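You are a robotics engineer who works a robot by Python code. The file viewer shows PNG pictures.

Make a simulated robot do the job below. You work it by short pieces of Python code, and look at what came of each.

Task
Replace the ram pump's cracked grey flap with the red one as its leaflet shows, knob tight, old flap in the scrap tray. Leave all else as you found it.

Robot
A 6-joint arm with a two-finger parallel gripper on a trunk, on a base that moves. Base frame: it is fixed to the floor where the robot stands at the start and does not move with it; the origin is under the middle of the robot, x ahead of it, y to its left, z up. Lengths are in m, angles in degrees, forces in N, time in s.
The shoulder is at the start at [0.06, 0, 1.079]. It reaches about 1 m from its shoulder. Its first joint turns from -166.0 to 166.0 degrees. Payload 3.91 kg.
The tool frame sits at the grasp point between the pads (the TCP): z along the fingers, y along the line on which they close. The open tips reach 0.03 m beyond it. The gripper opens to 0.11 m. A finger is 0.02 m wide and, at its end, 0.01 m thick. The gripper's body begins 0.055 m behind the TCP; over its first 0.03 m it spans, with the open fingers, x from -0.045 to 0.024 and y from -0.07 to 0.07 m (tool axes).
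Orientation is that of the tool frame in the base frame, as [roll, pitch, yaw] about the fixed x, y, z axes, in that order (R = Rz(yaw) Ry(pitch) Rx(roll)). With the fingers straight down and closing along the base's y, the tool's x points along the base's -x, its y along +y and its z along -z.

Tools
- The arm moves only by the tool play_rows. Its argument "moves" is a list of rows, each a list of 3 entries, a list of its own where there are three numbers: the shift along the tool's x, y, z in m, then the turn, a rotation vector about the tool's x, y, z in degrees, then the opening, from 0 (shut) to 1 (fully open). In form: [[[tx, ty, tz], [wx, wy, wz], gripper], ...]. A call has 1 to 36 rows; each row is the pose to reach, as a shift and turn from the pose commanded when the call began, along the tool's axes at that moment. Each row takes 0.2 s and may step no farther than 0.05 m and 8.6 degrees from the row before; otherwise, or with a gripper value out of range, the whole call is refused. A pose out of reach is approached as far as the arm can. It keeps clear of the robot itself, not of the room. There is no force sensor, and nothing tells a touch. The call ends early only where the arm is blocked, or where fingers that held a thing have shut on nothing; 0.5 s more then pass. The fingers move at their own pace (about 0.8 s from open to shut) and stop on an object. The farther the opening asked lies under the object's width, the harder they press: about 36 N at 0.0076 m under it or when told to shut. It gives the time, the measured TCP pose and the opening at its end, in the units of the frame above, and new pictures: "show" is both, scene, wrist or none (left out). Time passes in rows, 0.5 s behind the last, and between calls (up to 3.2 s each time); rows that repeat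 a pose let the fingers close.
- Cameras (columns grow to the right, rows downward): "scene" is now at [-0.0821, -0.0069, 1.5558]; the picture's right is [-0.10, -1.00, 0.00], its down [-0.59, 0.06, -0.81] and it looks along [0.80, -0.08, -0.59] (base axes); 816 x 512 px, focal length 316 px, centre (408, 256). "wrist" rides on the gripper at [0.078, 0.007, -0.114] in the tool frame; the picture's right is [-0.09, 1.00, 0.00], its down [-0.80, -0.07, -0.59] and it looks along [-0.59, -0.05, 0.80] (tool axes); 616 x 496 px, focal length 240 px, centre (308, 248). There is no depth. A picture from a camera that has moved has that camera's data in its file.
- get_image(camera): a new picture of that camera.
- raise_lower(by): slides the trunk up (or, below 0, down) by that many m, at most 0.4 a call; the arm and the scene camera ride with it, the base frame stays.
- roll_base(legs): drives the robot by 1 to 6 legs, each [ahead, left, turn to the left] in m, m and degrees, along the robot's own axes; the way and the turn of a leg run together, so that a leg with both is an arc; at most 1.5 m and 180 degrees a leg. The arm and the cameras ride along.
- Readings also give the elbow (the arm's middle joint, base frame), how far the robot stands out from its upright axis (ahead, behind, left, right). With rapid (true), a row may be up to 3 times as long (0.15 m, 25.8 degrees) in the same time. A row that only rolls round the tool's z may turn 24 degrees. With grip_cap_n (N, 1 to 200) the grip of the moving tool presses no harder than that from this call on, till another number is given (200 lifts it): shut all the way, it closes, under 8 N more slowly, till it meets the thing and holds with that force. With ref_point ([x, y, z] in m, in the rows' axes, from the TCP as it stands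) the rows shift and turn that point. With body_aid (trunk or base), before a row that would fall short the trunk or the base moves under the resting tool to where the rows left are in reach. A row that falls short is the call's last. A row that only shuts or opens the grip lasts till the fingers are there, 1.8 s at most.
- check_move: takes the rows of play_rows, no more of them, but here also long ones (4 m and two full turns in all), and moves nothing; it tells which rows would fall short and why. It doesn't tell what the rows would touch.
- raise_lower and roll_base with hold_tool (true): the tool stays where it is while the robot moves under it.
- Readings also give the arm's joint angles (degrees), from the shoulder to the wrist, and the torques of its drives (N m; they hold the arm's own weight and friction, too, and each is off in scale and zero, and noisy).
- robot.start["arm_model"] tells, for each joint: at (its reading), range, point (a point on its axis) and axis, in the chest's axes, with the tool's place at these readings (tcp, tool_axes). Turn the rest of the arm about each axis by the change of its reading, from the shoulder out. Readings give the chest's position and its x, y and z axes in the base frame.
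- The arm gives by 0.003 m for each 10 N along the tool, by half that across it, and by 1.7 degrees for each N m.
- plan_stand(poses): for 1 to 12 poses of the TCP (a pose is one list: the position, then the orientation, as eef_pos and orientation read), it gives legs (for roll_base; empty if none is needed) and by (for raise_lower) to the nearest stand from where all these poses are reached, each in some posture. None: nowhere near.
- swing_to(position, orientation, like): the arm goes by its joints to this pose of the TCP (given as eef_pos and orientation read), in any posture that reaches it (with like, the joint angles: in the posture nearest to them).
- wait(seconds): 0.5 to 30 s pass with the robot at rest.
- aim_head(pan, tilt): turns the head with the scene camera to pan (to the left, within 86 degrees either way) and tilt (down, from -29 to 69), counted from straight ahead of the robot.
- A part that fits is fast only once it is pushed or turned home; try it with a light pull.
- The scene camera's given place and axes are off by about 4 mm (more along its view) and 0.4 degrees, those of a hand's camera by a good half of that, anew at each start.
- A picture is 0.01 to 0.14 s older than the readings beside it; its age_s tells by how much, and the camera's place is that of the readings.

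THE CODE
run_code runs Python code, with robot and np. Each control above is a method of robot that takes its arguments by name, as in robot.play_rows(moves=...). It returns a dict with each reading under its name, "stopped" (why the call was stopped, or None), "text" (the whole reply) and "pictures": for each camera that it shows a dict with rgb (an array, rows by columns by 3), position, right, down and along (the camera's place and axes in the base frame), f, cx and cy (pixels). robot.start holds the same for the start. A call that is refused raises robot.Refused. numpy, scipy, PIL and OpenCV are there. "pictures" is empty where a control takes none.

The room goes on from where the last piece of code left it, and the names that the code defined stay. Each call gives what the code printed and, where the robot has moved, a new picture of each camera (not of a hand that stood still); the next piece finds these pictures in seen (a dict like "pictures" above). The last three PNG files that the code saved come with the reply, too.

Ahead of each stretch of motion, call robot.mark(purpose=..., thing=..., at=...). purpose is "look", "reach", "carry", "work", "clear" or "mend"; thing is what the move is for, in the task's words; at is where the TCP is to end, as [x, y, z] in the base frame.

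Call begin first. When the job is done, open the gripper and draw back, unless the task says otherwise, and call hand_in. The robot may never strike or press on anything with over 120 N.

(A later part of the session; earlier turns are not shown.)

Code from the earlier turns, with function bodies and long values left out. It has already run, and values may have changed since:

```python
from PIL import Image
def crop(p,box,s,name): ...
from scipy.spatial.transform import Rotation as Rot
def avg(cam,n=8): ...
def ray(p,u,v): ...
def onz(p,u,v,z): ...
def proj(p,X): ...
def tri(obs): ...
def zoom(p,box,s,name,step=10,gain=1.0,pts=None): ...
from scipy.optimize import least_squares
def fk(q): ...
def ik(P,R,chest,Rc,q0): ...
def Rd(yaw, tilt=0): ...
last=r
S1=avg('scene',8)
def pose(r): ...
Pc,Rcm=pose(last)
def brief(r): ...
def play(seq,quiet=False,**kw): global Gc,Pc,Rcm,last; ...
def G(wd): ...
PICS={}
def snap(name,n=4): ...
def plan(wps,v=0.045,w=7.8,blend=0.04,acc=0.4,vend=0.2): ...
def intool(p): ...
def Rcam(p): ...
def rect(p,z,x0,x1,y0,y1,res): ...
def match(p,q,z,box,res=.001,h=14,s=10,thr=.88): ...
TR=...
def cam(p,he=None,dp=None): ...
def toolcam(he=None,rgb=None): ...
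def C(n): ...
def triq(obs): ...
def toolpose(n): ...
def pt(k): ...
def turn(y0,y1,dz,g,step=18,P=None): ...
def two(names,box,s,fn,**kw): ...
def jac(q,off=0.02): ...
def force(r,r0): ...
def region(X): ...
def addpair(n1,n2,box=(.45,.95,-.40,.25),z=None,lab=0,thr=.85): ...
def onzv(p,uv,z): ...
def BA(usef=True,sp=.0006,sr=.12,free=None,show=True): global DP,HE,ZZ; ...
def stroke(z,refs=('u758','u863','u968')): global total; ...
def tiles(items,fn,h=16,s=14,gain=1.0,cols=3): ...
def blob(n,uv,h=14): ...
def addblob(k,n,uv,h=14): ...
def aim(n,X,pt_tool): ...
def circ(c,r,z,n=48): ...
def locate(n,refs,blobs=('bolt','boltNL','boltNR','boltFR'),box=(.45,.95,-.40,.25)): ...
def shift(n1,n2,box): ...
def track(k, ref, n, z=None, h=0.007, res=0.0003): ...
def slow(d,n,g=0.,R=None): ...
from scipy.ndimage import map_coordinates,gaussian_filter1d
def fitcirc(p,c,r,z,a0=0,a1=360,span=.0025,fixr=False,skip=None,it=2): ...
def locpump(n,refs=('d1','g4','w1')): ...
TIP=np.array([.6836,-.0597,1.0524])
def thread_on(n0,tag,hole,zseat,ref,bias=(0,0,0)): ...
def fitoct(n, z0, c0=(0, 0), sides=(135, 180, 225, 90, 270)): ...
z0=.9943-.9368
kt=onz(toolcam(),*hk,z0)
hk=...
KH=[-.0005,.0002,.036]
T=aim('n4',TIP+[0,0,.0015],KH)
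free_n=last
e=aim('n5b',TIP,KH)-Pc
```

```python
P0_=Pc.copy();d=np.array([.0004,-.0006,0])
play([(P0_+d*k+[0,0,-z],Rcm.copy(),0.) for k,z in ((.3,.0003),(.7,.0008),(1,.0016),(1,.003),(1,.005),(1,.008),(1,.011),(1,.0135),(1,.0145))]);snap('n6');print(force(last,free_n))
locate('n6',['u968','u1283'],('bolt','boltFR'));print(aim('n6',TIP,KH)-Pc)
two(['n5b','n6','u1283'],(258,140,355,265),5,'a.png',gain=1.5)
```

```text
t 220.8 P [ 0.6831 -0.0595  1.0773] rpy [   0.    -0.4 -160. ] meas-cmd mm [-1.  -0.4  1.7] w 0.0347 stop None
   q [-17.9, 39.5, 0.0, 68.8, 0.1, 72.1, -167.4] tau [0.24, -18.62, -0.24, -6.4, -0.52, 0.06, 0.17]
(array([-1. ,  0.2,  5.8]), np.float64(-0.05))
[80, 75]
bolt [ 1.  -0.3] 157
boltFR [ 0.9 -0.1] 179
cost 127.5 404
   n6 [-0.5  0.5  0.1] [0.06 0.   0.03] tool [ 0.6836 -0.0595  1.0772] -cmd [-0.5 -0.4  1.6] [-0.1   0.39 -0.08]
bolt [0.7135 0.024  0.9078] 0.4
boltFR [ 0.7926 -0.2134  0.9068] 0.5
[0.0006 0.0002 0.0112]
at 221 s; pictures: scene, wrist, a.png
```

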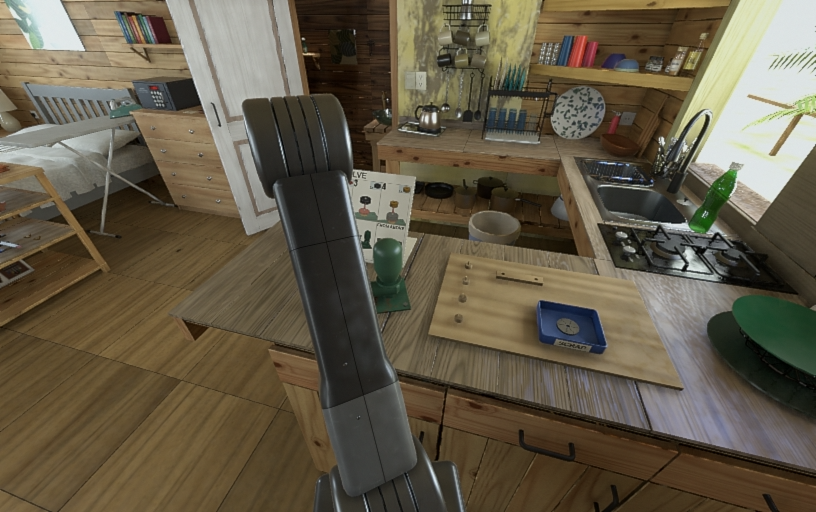

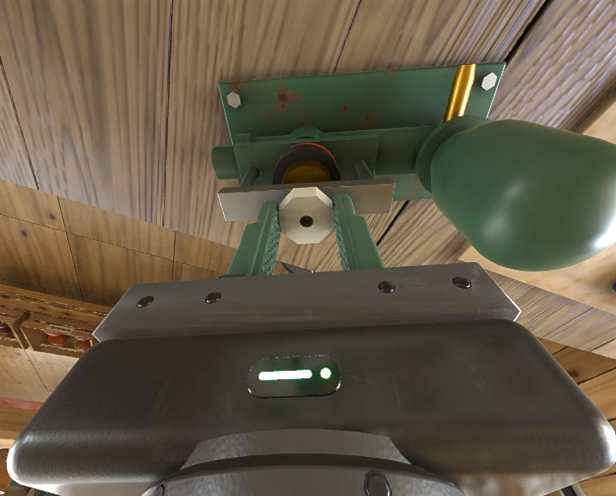

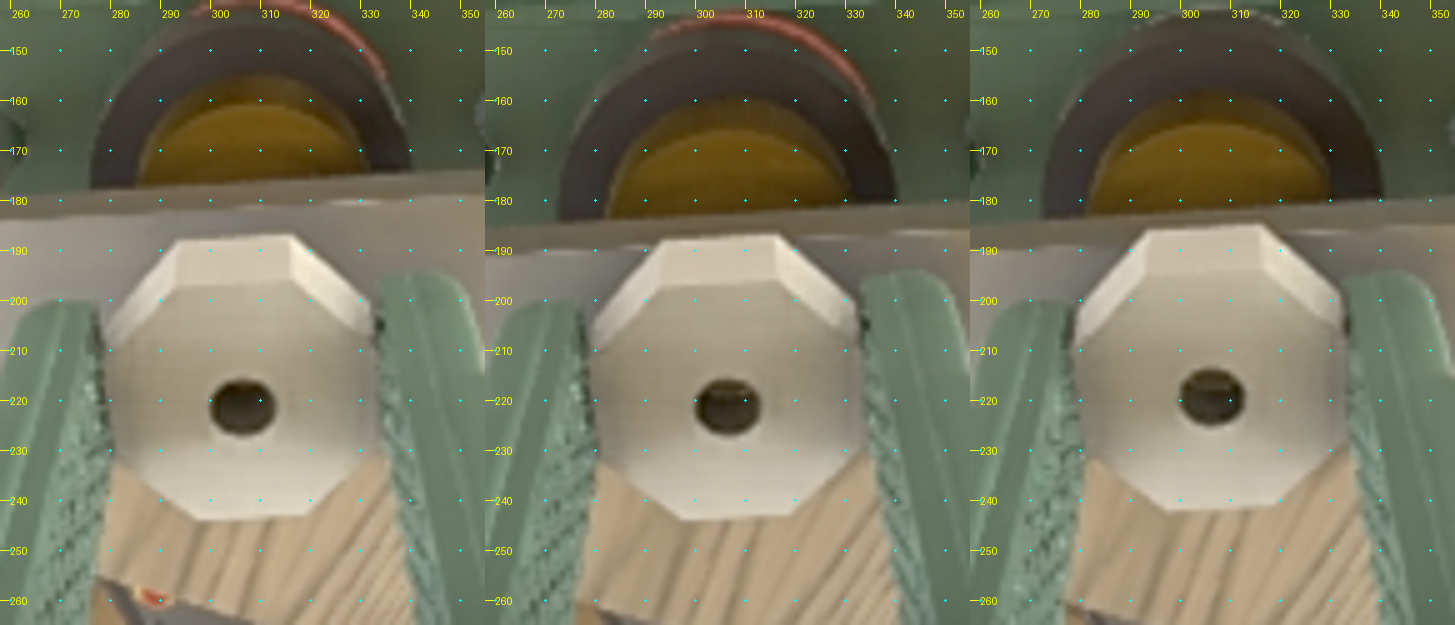

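```python
robot.mark(purpose='work',thing='knob',at=[.6835,-.0595,1.072])
KX=np.array([.6837,-.0593])
play(turn(200,-136,-.0012,0.,step=18,P=np.r_[KX,Pc[2]]));snap('n7');print(force(last,free_n));tot=336
locate('n7',['k3','k4'],('bolt','boltFR'))
play([(np.r_[KX,z],Rcm.copy(),0.) for z in (1.0765,1.0785)]);snap('n8');print(force(last,free_n))
locate('n8',['n7'],('bolt','boltFR'))
two(['n7','n8'],(258,140,355,265),5,'a.png',gain=1.5)
```

```text
t 225.2 P [ 0.6826 -0.0594  1.0766] rpy [   0.1    0.  -135.8] meas-cmd mm [-1.1 -0.1  2.2] w 0.0347 stop None
   q [-18.0, 39.4, 0.0, 69.2, -0.1, 71.4, 168.4] tau [-0.02, -18.16, -0.46, -6.91, -0.64, 0.15, 0.22]
(array([-1.1,  0.4,  5.4]), np.float64(0.0))
[45, 57]
bolt [0.6 1.4] 192
boltFR [-0.   1.4] 105
cost 71.4 302
   n7 [0.8 0.2 0.5] [0.17 0.04 0.08] tool [ 0.6833 -0.0598  1.0768] -cmd [-0.4 -0.5  2.4] [ 0.09 -0.01  0.31]
bolt [0.7135 0.024  0.9078] 0.4
boltFR [ 0.7926 -0.2134  0.9069] 0.5
t 225.7 P [ 0.6825 -0.0594  1.0766] rpy [   0.1    0.  -135.9] meas-cmd mm [-1.2 -0.1 -1.9] w 0.0347 stop None
   q [-18.0, 39.1, 0.0, 69.4, -0.1, 71.4, 168.5] tau [-0.99, -23.85, -0.55, -8.3, -0.9, 0.8, 0.32]
(array([ 2.3,  1. , -3.9]), np.float64(0.1))
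[69]
bolt [0.5 1.5] 192
boltFR [0.  1.1] 105
cost 26.6 240
   n8 [0.8 0.1 0.4] [0.15 0.04 0.  ] tool [ 0.6833 -0.0598  1.0767] -cmd [-0.4 -0.5 -1.8] [ 0.07 -0.04  0.17]
bolt [0.7135 0.024  0.9078] 0.4
boltFR [ 0.7926 -0.2134  0.9069] 0.5
at 226 s; pictures: scene, wrist, a.png
```

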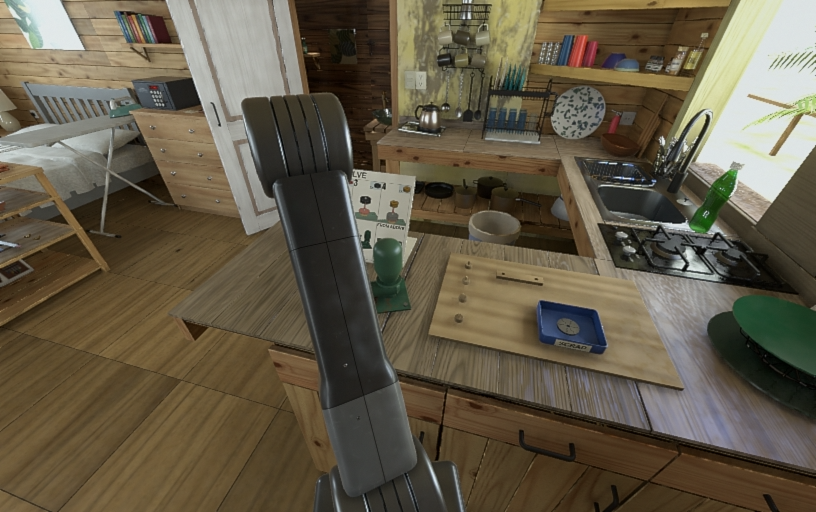

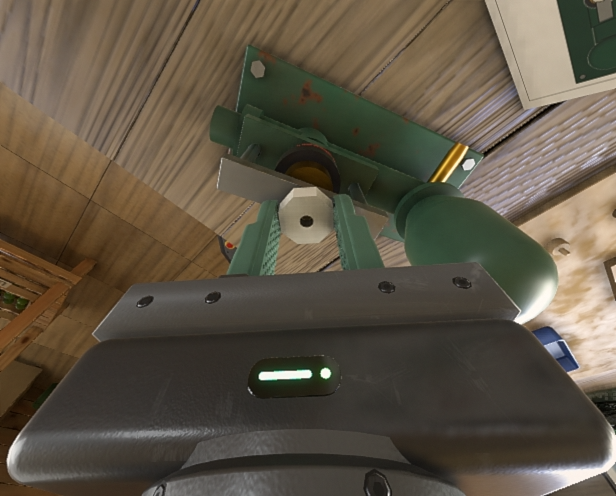

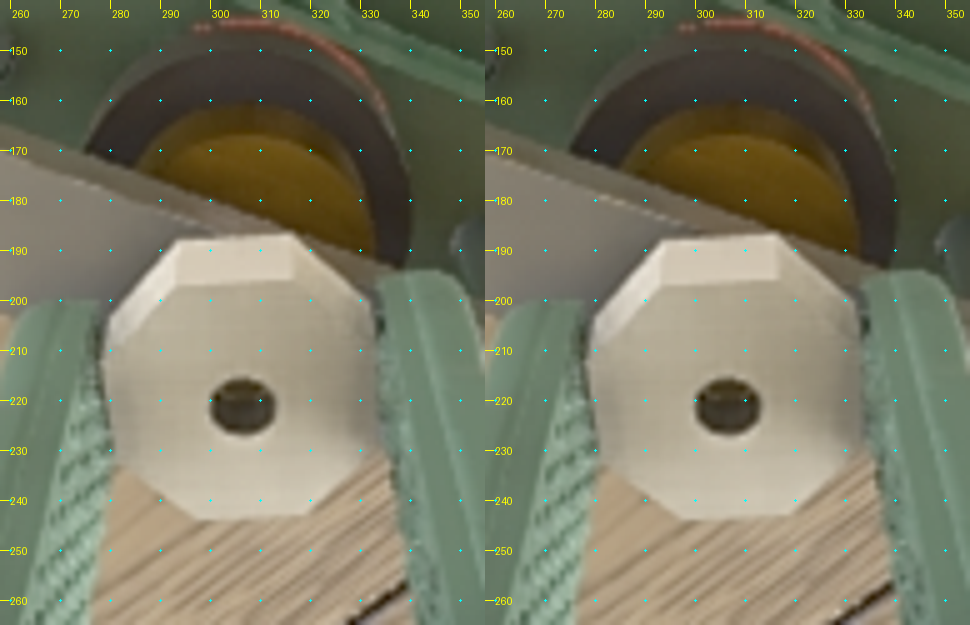

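```python
def regrip(z,y0=-136):
    P=np.r_[KX,z]
    play([(P,Rd(y0),G(.047))]*3+turn(y0,y0+315,0,G(.047),step=23,P=P)+[(P,Rd(y0+315),G(.047))]+[(P,Rd(y0+315),0.)],quiet=True)
z=1.0765
for i in range(2):
    regrip(z);play(turn(179,-136,-.0018,0.,step=21));tot+=315;n='t%d'%tot;snap(n);print(tot,force(last,free_n));locate(n,['n7','k4'],('bolt','boltFR'));print(blob(n,(306.2,220),10),fitoct(n,.018));z-=.0011
    if last['joint torques'][6]>.45: break
two(['k4',n],(258,140,355,265),6,'a.png',gain=1.5)
```

```text
t 234.3 P [ 0.6834 -0.0603  1.0759] rpy [  -0.1    0.  -136.1] meas-cmd mm [-0.3 -1.   1.2] w 0.0347 stop None
   q [-17.9, 39.4, 0.0, 69.2, 0.2, 71.4, 168.5] tau [-0.24, -19.63, -0.47, -6.94, -0.81, 0.3, 0.21]
651 (array([-0.4,  1. ,  3.4]), np.float64(-0.01))
[65, 60]
bolt [ 0.5 -0.1] 194
boltFR [-0.2  0.2] 107
cost 96.1 356
   t651 [ 0.1 -0.2  0.9] [ 0.09 -0.    0.03] tool [ 0.6839 -0.0597  1.0758] -cmd [ 0.2 -0.4  1.1] [ 0.14  0.25 -0.09]
bolt [0.7135 0.024  0.9078] 0.4
boltFR [ 0.7926 -0.2134  0.9069] 0.5
((np.float64(306.60274894271436), np.float64(221.05499807766245)), np.float64(120.41666666666667)) (array([-0.0007,  0.0002]), np.float64(0.01659), np.float64(1.5))
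t 243.3 P [ 0.6832 -0.0587  1.0743] rpy [  -0.1    0.1 -136.1] meas-cmd mm [-0.5  0.6  0.7] w 0.0339 stop None
   q [-17.9, 39.4, 0.0, 69.4, 0.1, 71.1, 168.5] tau [-0.29, -20.8, -0.54, -7.5, -0.91, 0.33, 0.25]
966 (array([-0.2,  1. ,  1.4]), np.float64(0.03))
[61, 62]
bolt [-0.3  0.8] 194
boltFR [-1.5  0.9] 106
cost 108.1 356
   t966 [ 0.8 -0.1  1.2] [ 0.03 -0.04  0.14] tool [ 0.6837 -0.0598  1.0749] -cmd [ 0.  -0.5  1.3] [0.23 0.07 0.07]
bolt [0.7135 0.024  0.9078] 0.4
boltFR [ 0.7926 -0.2134  0.9069] 0.5
((np.float64(306.61617272516787), np.float64(221.32270201435517)), np.float64(119.97222222222223)) (array([-0.0006,  0.0002]), np.float64(0.01685), np.float64(0.97))
at 243 s; pictures: scene, wrist, a.png
```

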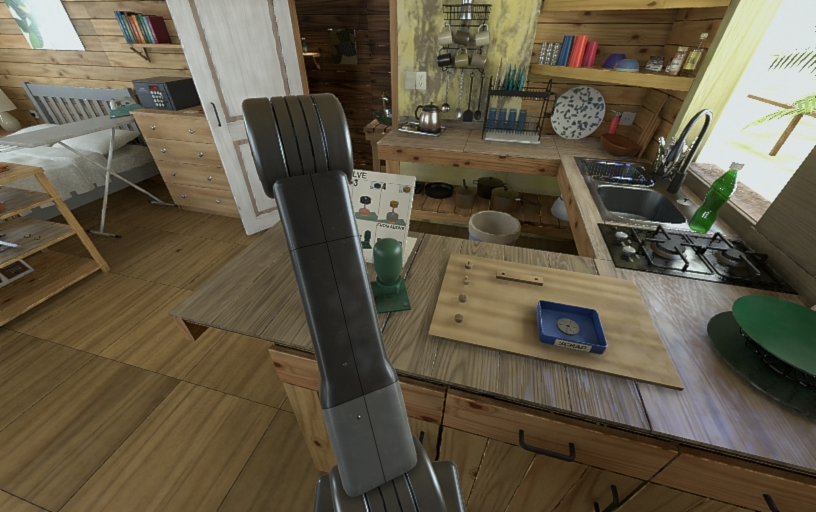

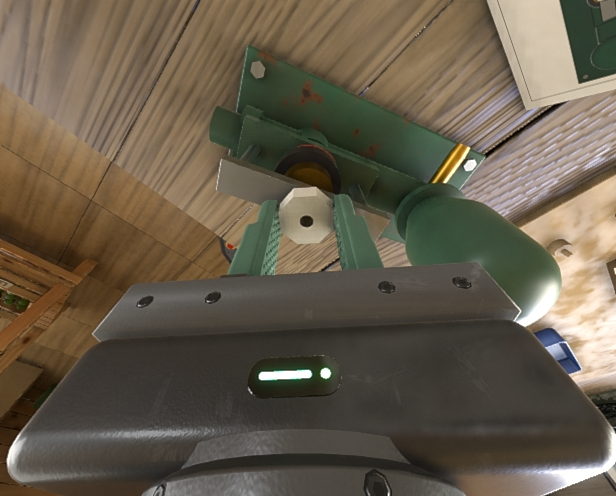

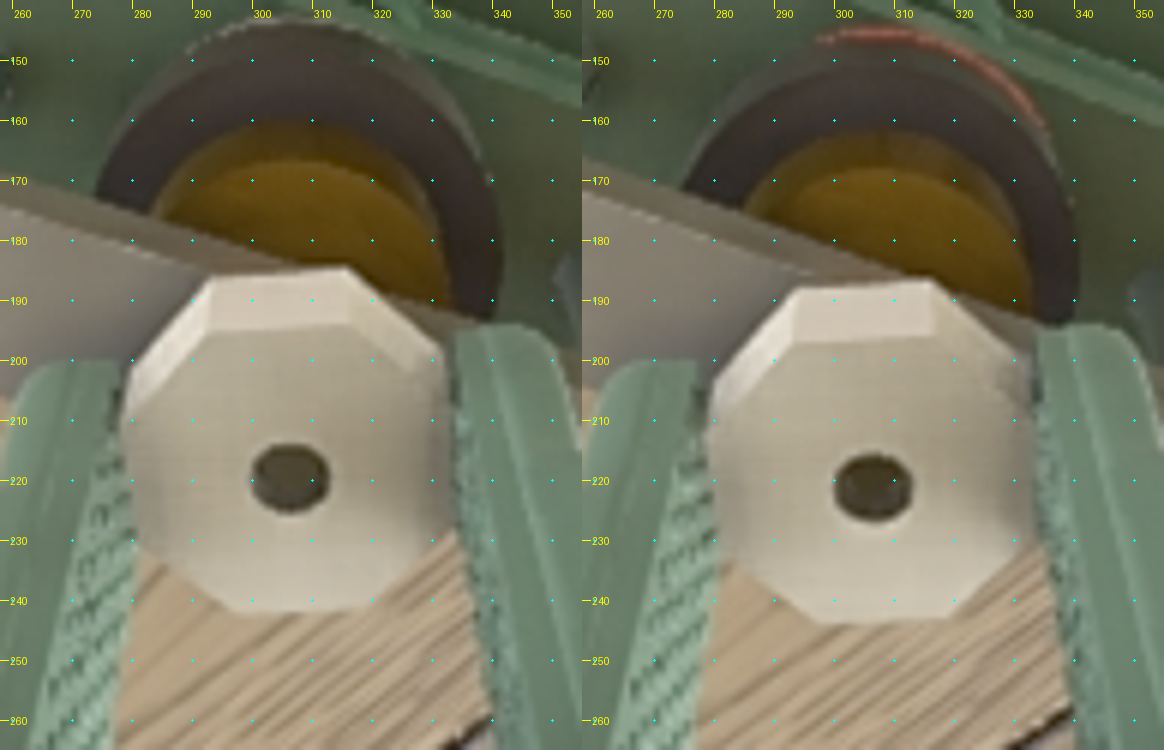

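```python
regrip(z);play(turn(179,-136,-.0018,0.,step=21));tot+=315;n='t%d'%tot;snap(n);print(tot,force(last,free_n));locate(n,['t966','k4'],('bolt','boltFR'));z-=.0011
if last['joint torques'][6]<.42:
    regrip(z);yaw=179
    for st in [130,25,20,20,15,15,15,15,15,15,15]:
        play(turn(yaw,yaw-st,-st/360*.0015,0.,step=16),quiet=True);yaw-=st;tot+=st
        ym=Rot.from_matrix(pose(last)[1]@Rd(yaw).T).as_rotvec(degrees=True)[2]
        print(tot,yaw,round(ym,2),force(last,free_n),last['gripper_width'],last['stopped'])
        if abs(last['joint torques'][6]-.24)>.17 or ym>.8 or last['stopped']: break
    snap('t5')
    two(['t1281','t5'],(258,140,355,265),6,'a.png',gain=1.5)
```

```text
t 252.3 P [ 0.6844 -0.0606  1.0743] rpy [  -0.3    0.1 -136.1] meas-cmd mm [ 0.7 -1.3  1.8] w 0.0332 stop None
   q [-17.9, 39.4, 0.0, 69.4, 0.3, 71.0, 168.4] tau [-0.96, -20.12, -0.54, -5.64, -0.5, 0.8, 0.29]
1281 (array([2.4, 1.2, 3.3]), np.float64(0.07))
[68, 59]
bolt [-0.1 -0.4] 193
boltFR [-0.  -0.1] 108
cost 79.7 368
   t1281 [ 0.5 -0.6  0.4] [0.07 0.13 0.03] tool [ 0.6839 -0.0596  1.0743] -cmd [ 0.2 -0.3  1.8] [0.42 0.2  0.04]
bolt [0.7135 0.024  0.9078] 0.4
boltFR [ 0.7926 -0.2134  0.9069] 0.5
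1411 49 -0.2 (array([0. , 0.9, 0.3]), np.float64(0.03)) 0.0347 None
1436 24 0.2 (array([-0.3,  0.7, -5.4]), np.float64(0.07)) 0.0347 None
1456 4 0.4 (array([ 3.7,  0.1, -3.9]), np.float64(0.3)) 0.0347 None
at 262 s; pictures: scene, wrist, a.png
```

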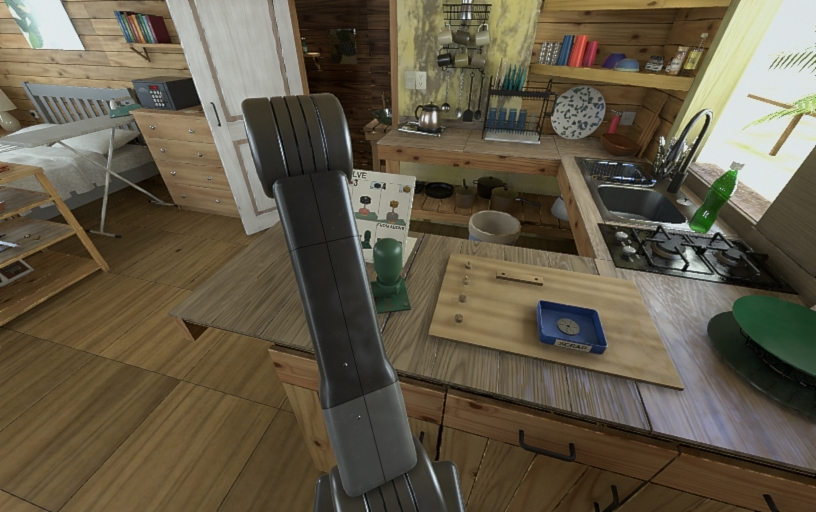

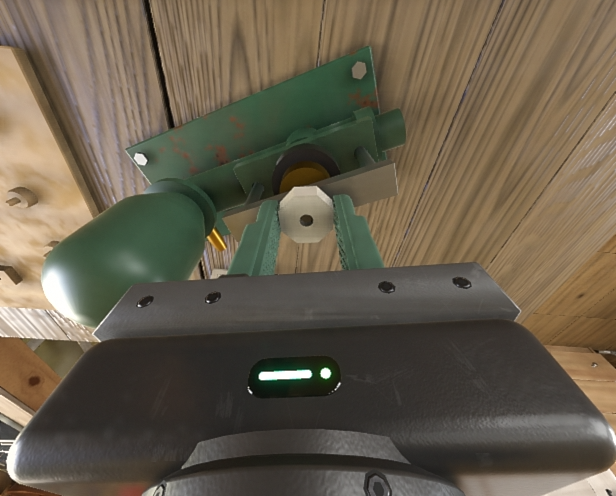

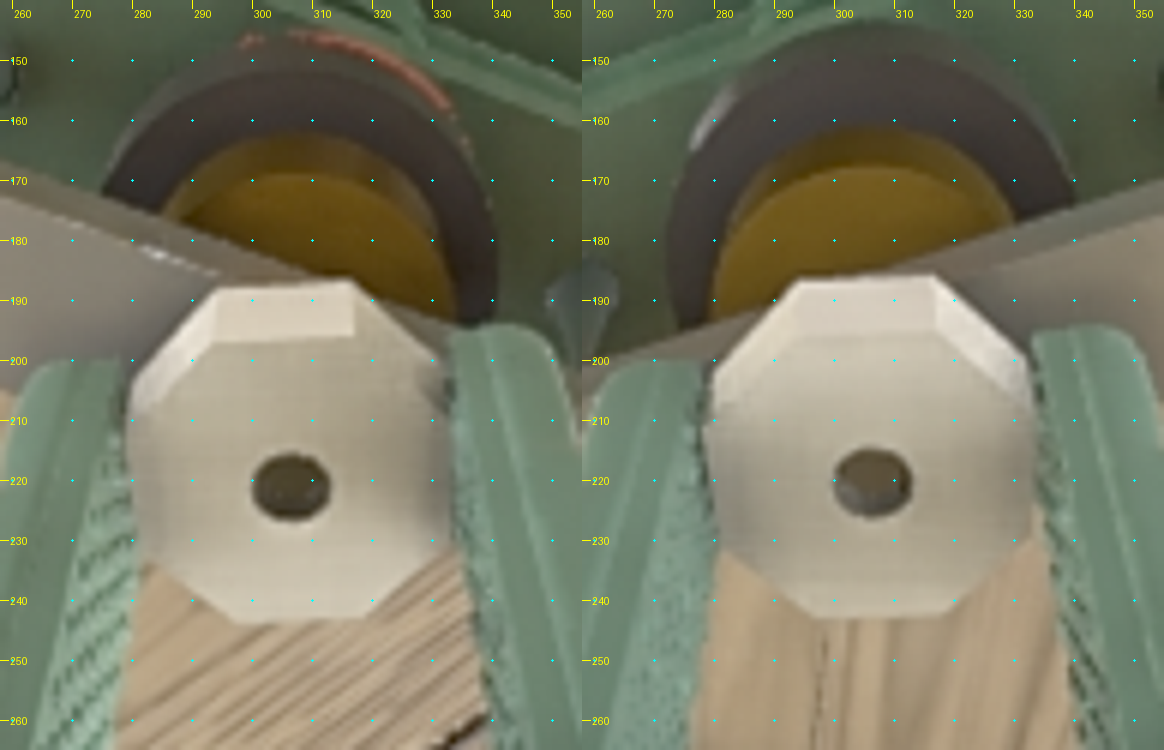

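```python
locate('t5',['w4','k5','d1'],('boltNL','boltNR'));o0=fitoct('t5',.018,sides=(135,180,225))[2];print(o0)
for i in range(6):
    st=7
    play([(Pc.copy(),Rd(yaw-st/2),0.),(Pc.copy(),Rd(yaw-st),0.)],quiet=True);yaw-=st;tot+=st
    ym=Rot.from_matrix(pose(last)[1]@Rd(yaw).T).as_rotvec(degrees=True)[2];n='t%d'%tot;snap(n);o=fitoct(n,.018,sides=(135,180,225))[2];F=force(last,free_n)
    print(tot,yaw,round(ym,2),F,last['gripper_width'],o,last['stopped'])
    if F[1]>.75 or abs(o-o0)>3 or last['stopped']: break
two(['t5',n],(258,140,355,265),6,'a.png',gain=1.5)
```

```text
[39, 31, 34]
boltNL [-0.3  0.9] 199
boltNR [-0.5  0.1] 112
cost 143.3 340
   t5 [-0.6  0.1 -0.6] [ 0.03 -0.    0.18] tool [ 0.6841 -0.0597  1.0727] -cmd [ 0.4 -0.4  0.2] [-0.08 -0.12  0.59]
boltNR [ 0.6887 -0.2481  0.9073] 0.9
boltNL [ 0.6094 -0.0108  0.9086] 0.6
2.85
1463 -3 0.6 (array([ 4.1,  0.4, -4.5]), np.float64(0.47)) 0.0347 3.25 None
1470 -10 1.0 (array([ 3.1, -1.6, -2.8]), np.float64(0.61)) 0.0347 1.18 None
1477 -17 0.9 (array([-1.2, -0.9, -1.9]), np.float64(0.51)) 0.0348 -5.98 None
at 265 s; pictures: scene, wrist, a.png
```

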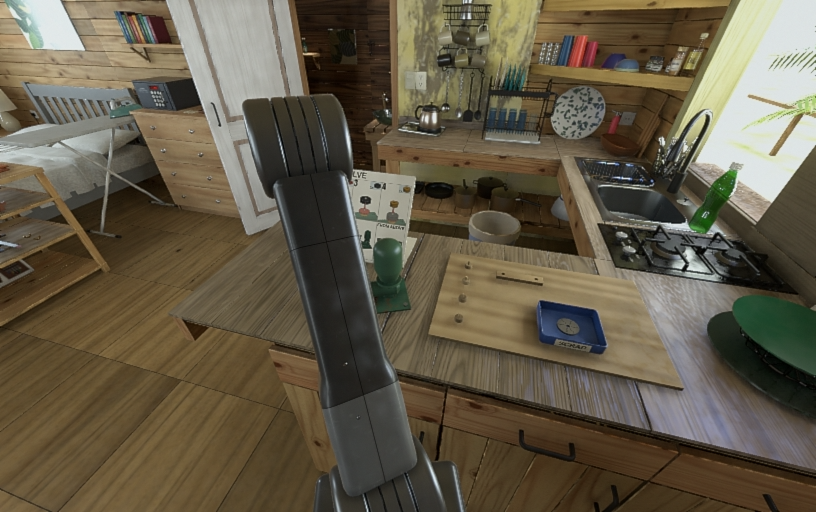

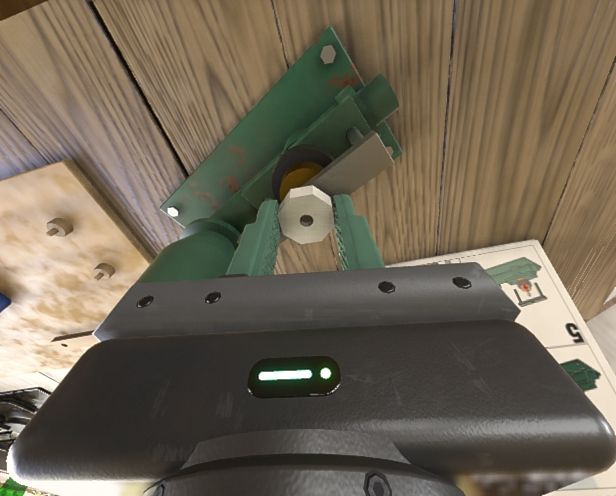

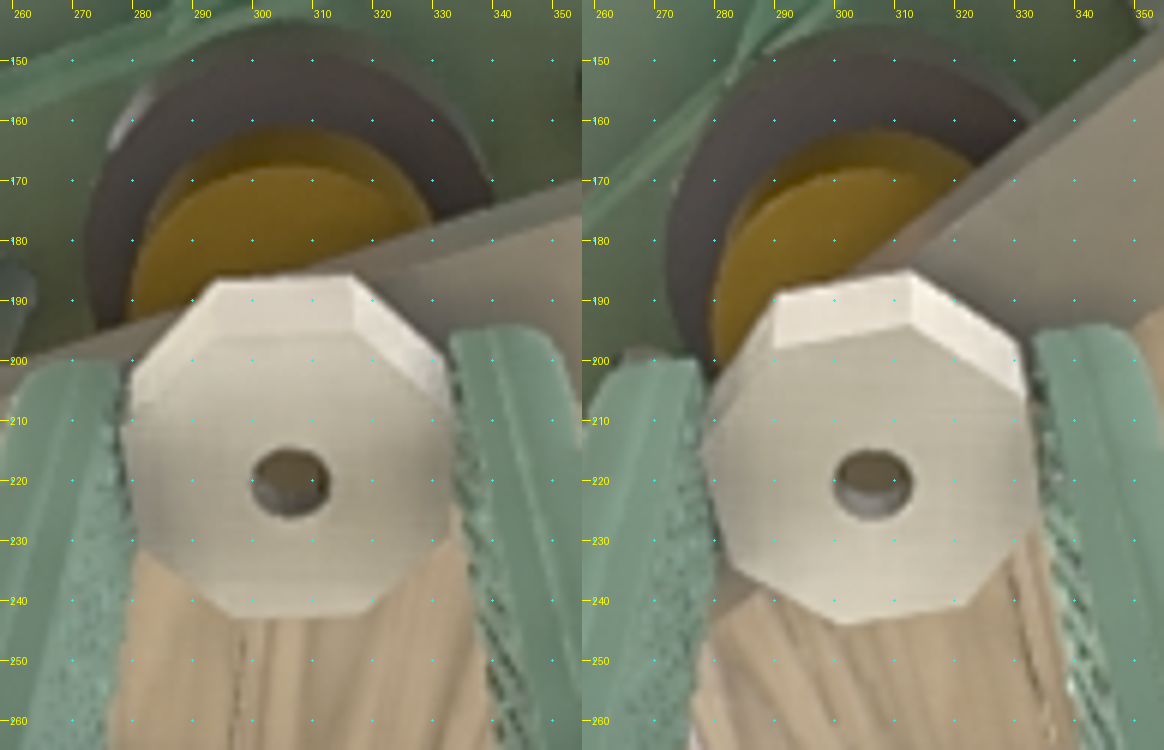

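```python
robot.mark(purpose='clear',thing='knob',at=[.63,-.03,1.19])
play([(Pc.copy(),Rcm.copy(),G(.055))],quiet=True);snap('e0')
play(plan([(Pc+[0,0,.06],None,G(.07),.025),([.63,-.03,1.19],None,G(.11))],blend=.03));a=snap('e1')
zoom(a,(150,90,400,280),5,'a.png',step=20,gain=1.3)
two(['k5','e0'],(258,130,355,265),7,'b.png',gain=1.5)
S7=avg('scene',6);Image.fromarray(np.vstack([S1['rgb'][160:400,285:700],S7['rgb'][160:400,285:700]])).resize((1245,1440),Image.BICUBIC).save('c.png')
```

```text
t 267.9 P [ 0.6319 -0.0303  1.1899] rpy [ -0.2   0.1 -17.3] meas-cmd mm [ 1.9 -0.3 -0.1] w 0.11 stop None
   q [-23.7, 30.3, 0.0, 64.4, 0.0, 85.4, 55.5] tau [-0.25, -18.05, -0.56, -9.33, -0.62, 0.35, 0.19]
at 268 s; pictures: scene, wrist, a.png, b.png, c.png
```

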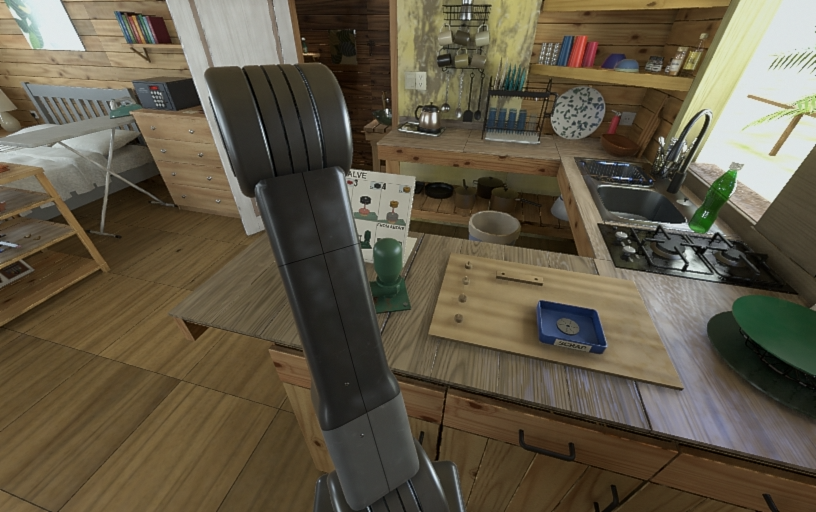

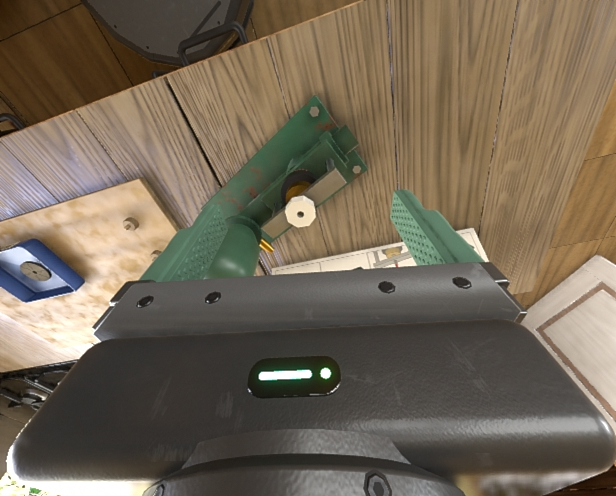

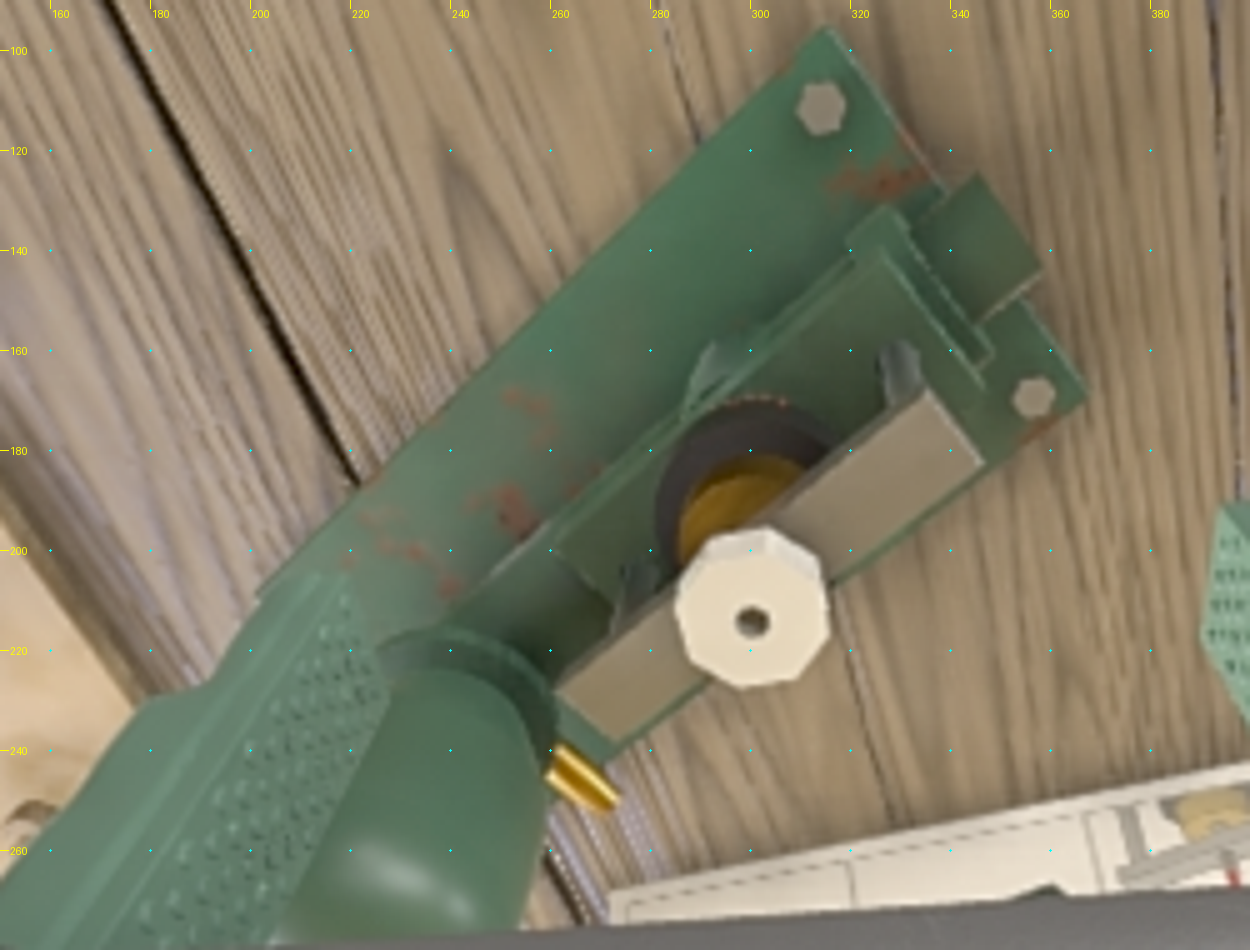

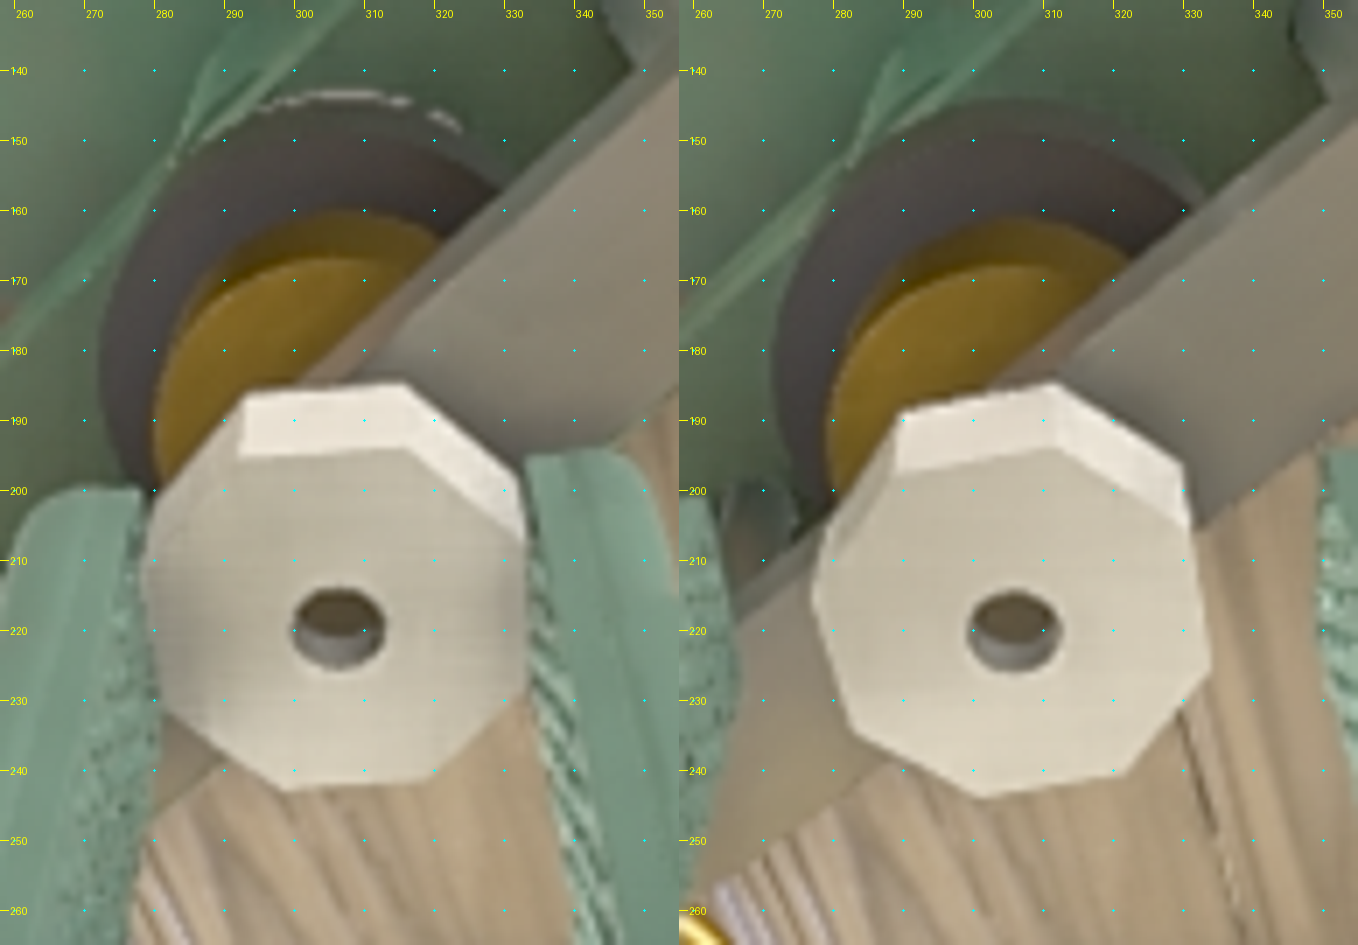

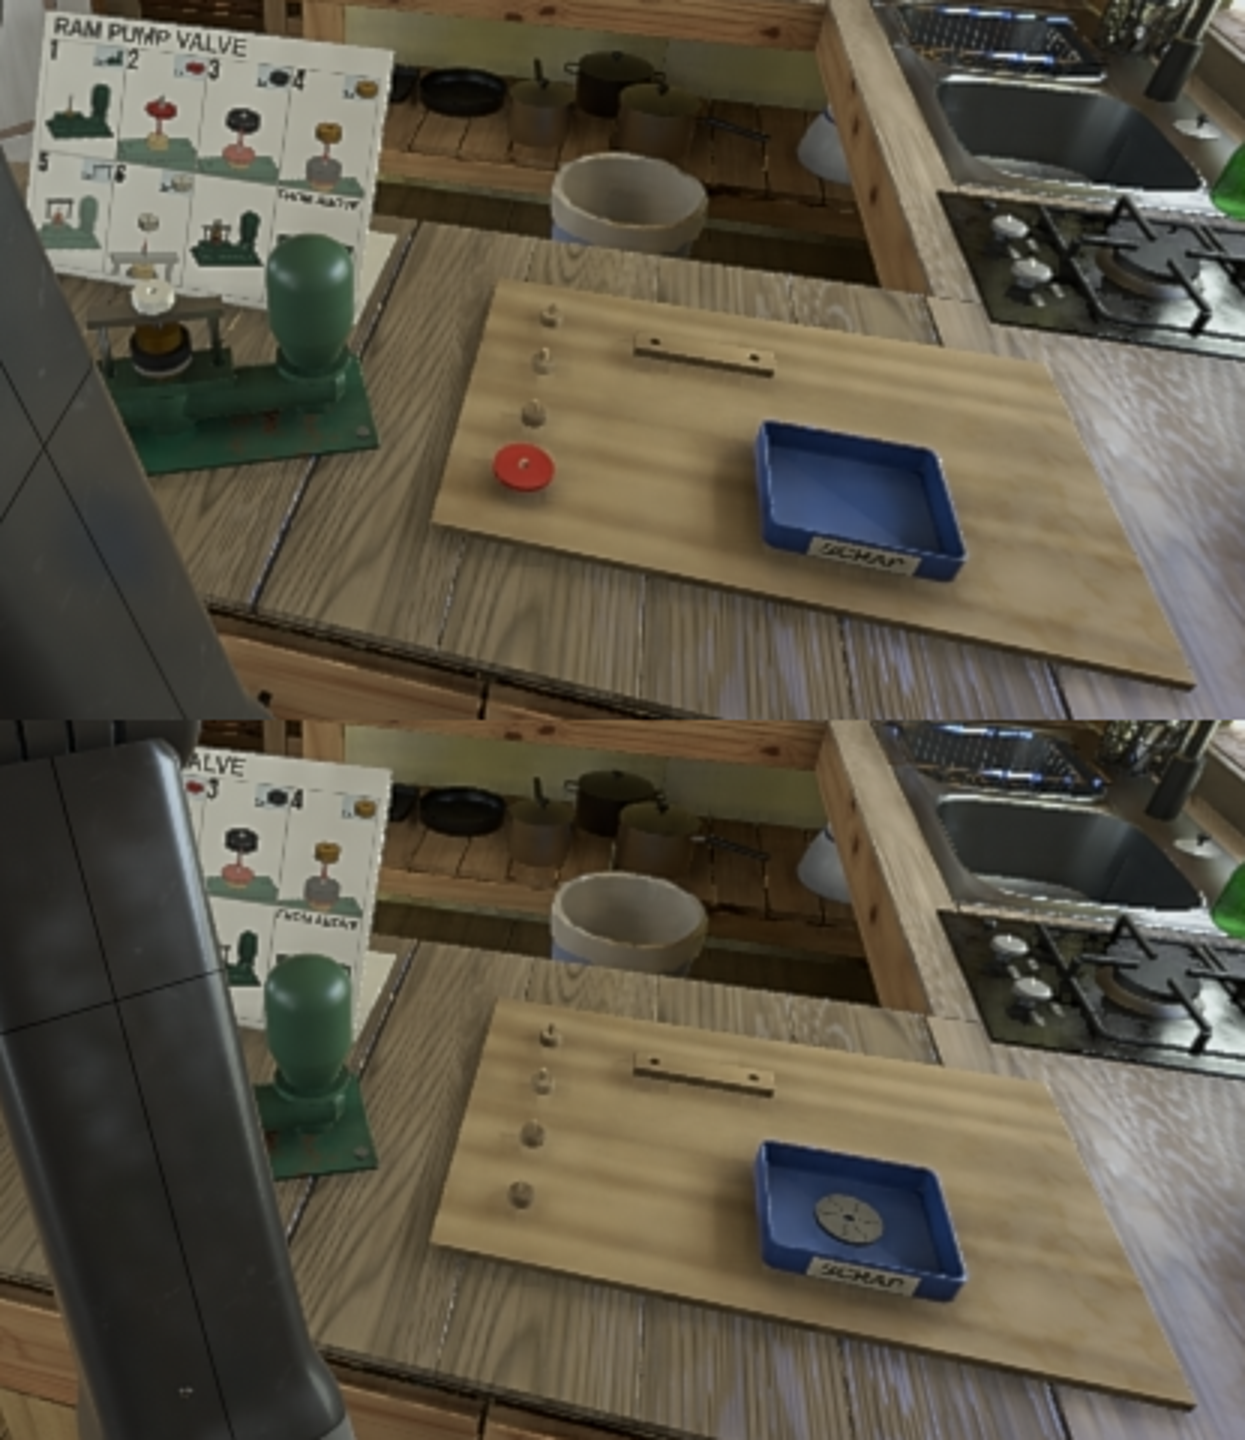

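```python
locate('e0',['k5','t5'],('boltNL','boltNR'));locate('e1',['k5','w1','e0'],('boltNL',))
h0=blob('e0',(305.9,220.3),10)[0];h1=blob('e1',(300.4,214.3),7)[0]
print('now',tri([(C('e0'),*h0),(C('e1'),*h1)]),'start',pt('knob'))
for n,h in [('k3',TR['knob']['k3']),('e0',h0),('e1',h1)]:
    o,d=ray(C(n),*h);t=(TIP[:2]-o[:2])@d[:2]/(d[:2]@d[:2]);print(n,o+t*d)
```

```text
[55, 31]
boltNL [1. 1.] 216
boltNR [ 0.8 -0.1] 76
cost 99.9 308
   e0 [-0.9 -0.7  1. ] [0.02 0.03 0.12] tool [ 0.6841 -0.0596  1.0731] -cmd [ 0.4 -0.3  0.6] [-0.06  0.22 -0.12]
boltNR [ 0.6887 -0.2481  0.9073] 0.9
boltNL [ 0.6094 -0.0108  0.9086] 0.6
[36, 20, 29]
boltNL [ 0.7 -0.7] 78
cost 45.9 254
   e1 [-0.1 -0.8  0. ] [-0.07 -0.04  0.03] tool [ 0.6317 -0.0298  1.1903] -cmd [1.7 0.2 0.3] [-0.26  0.1  -0.13]
boltNL [ 0.6094 -0.0108  0.9085] 0.6
now (array([ 0.6842, -0.0598,  1.054 ]), [array([ 0.1, -0.2]), array([-0.1,  0.1])]) start [ 0.6835 -0.06    1.0545]
k3 [ 0.6837 -0.0598  1.0549]
e0 [ 0.6836 -0.0596  1.0552]
e1 [ 0.6837 -0.0595  1.0548]
at 268 s; pictures: none, as the robot has not moved
```

Request:
hand_in()

```text
Handed in.
```

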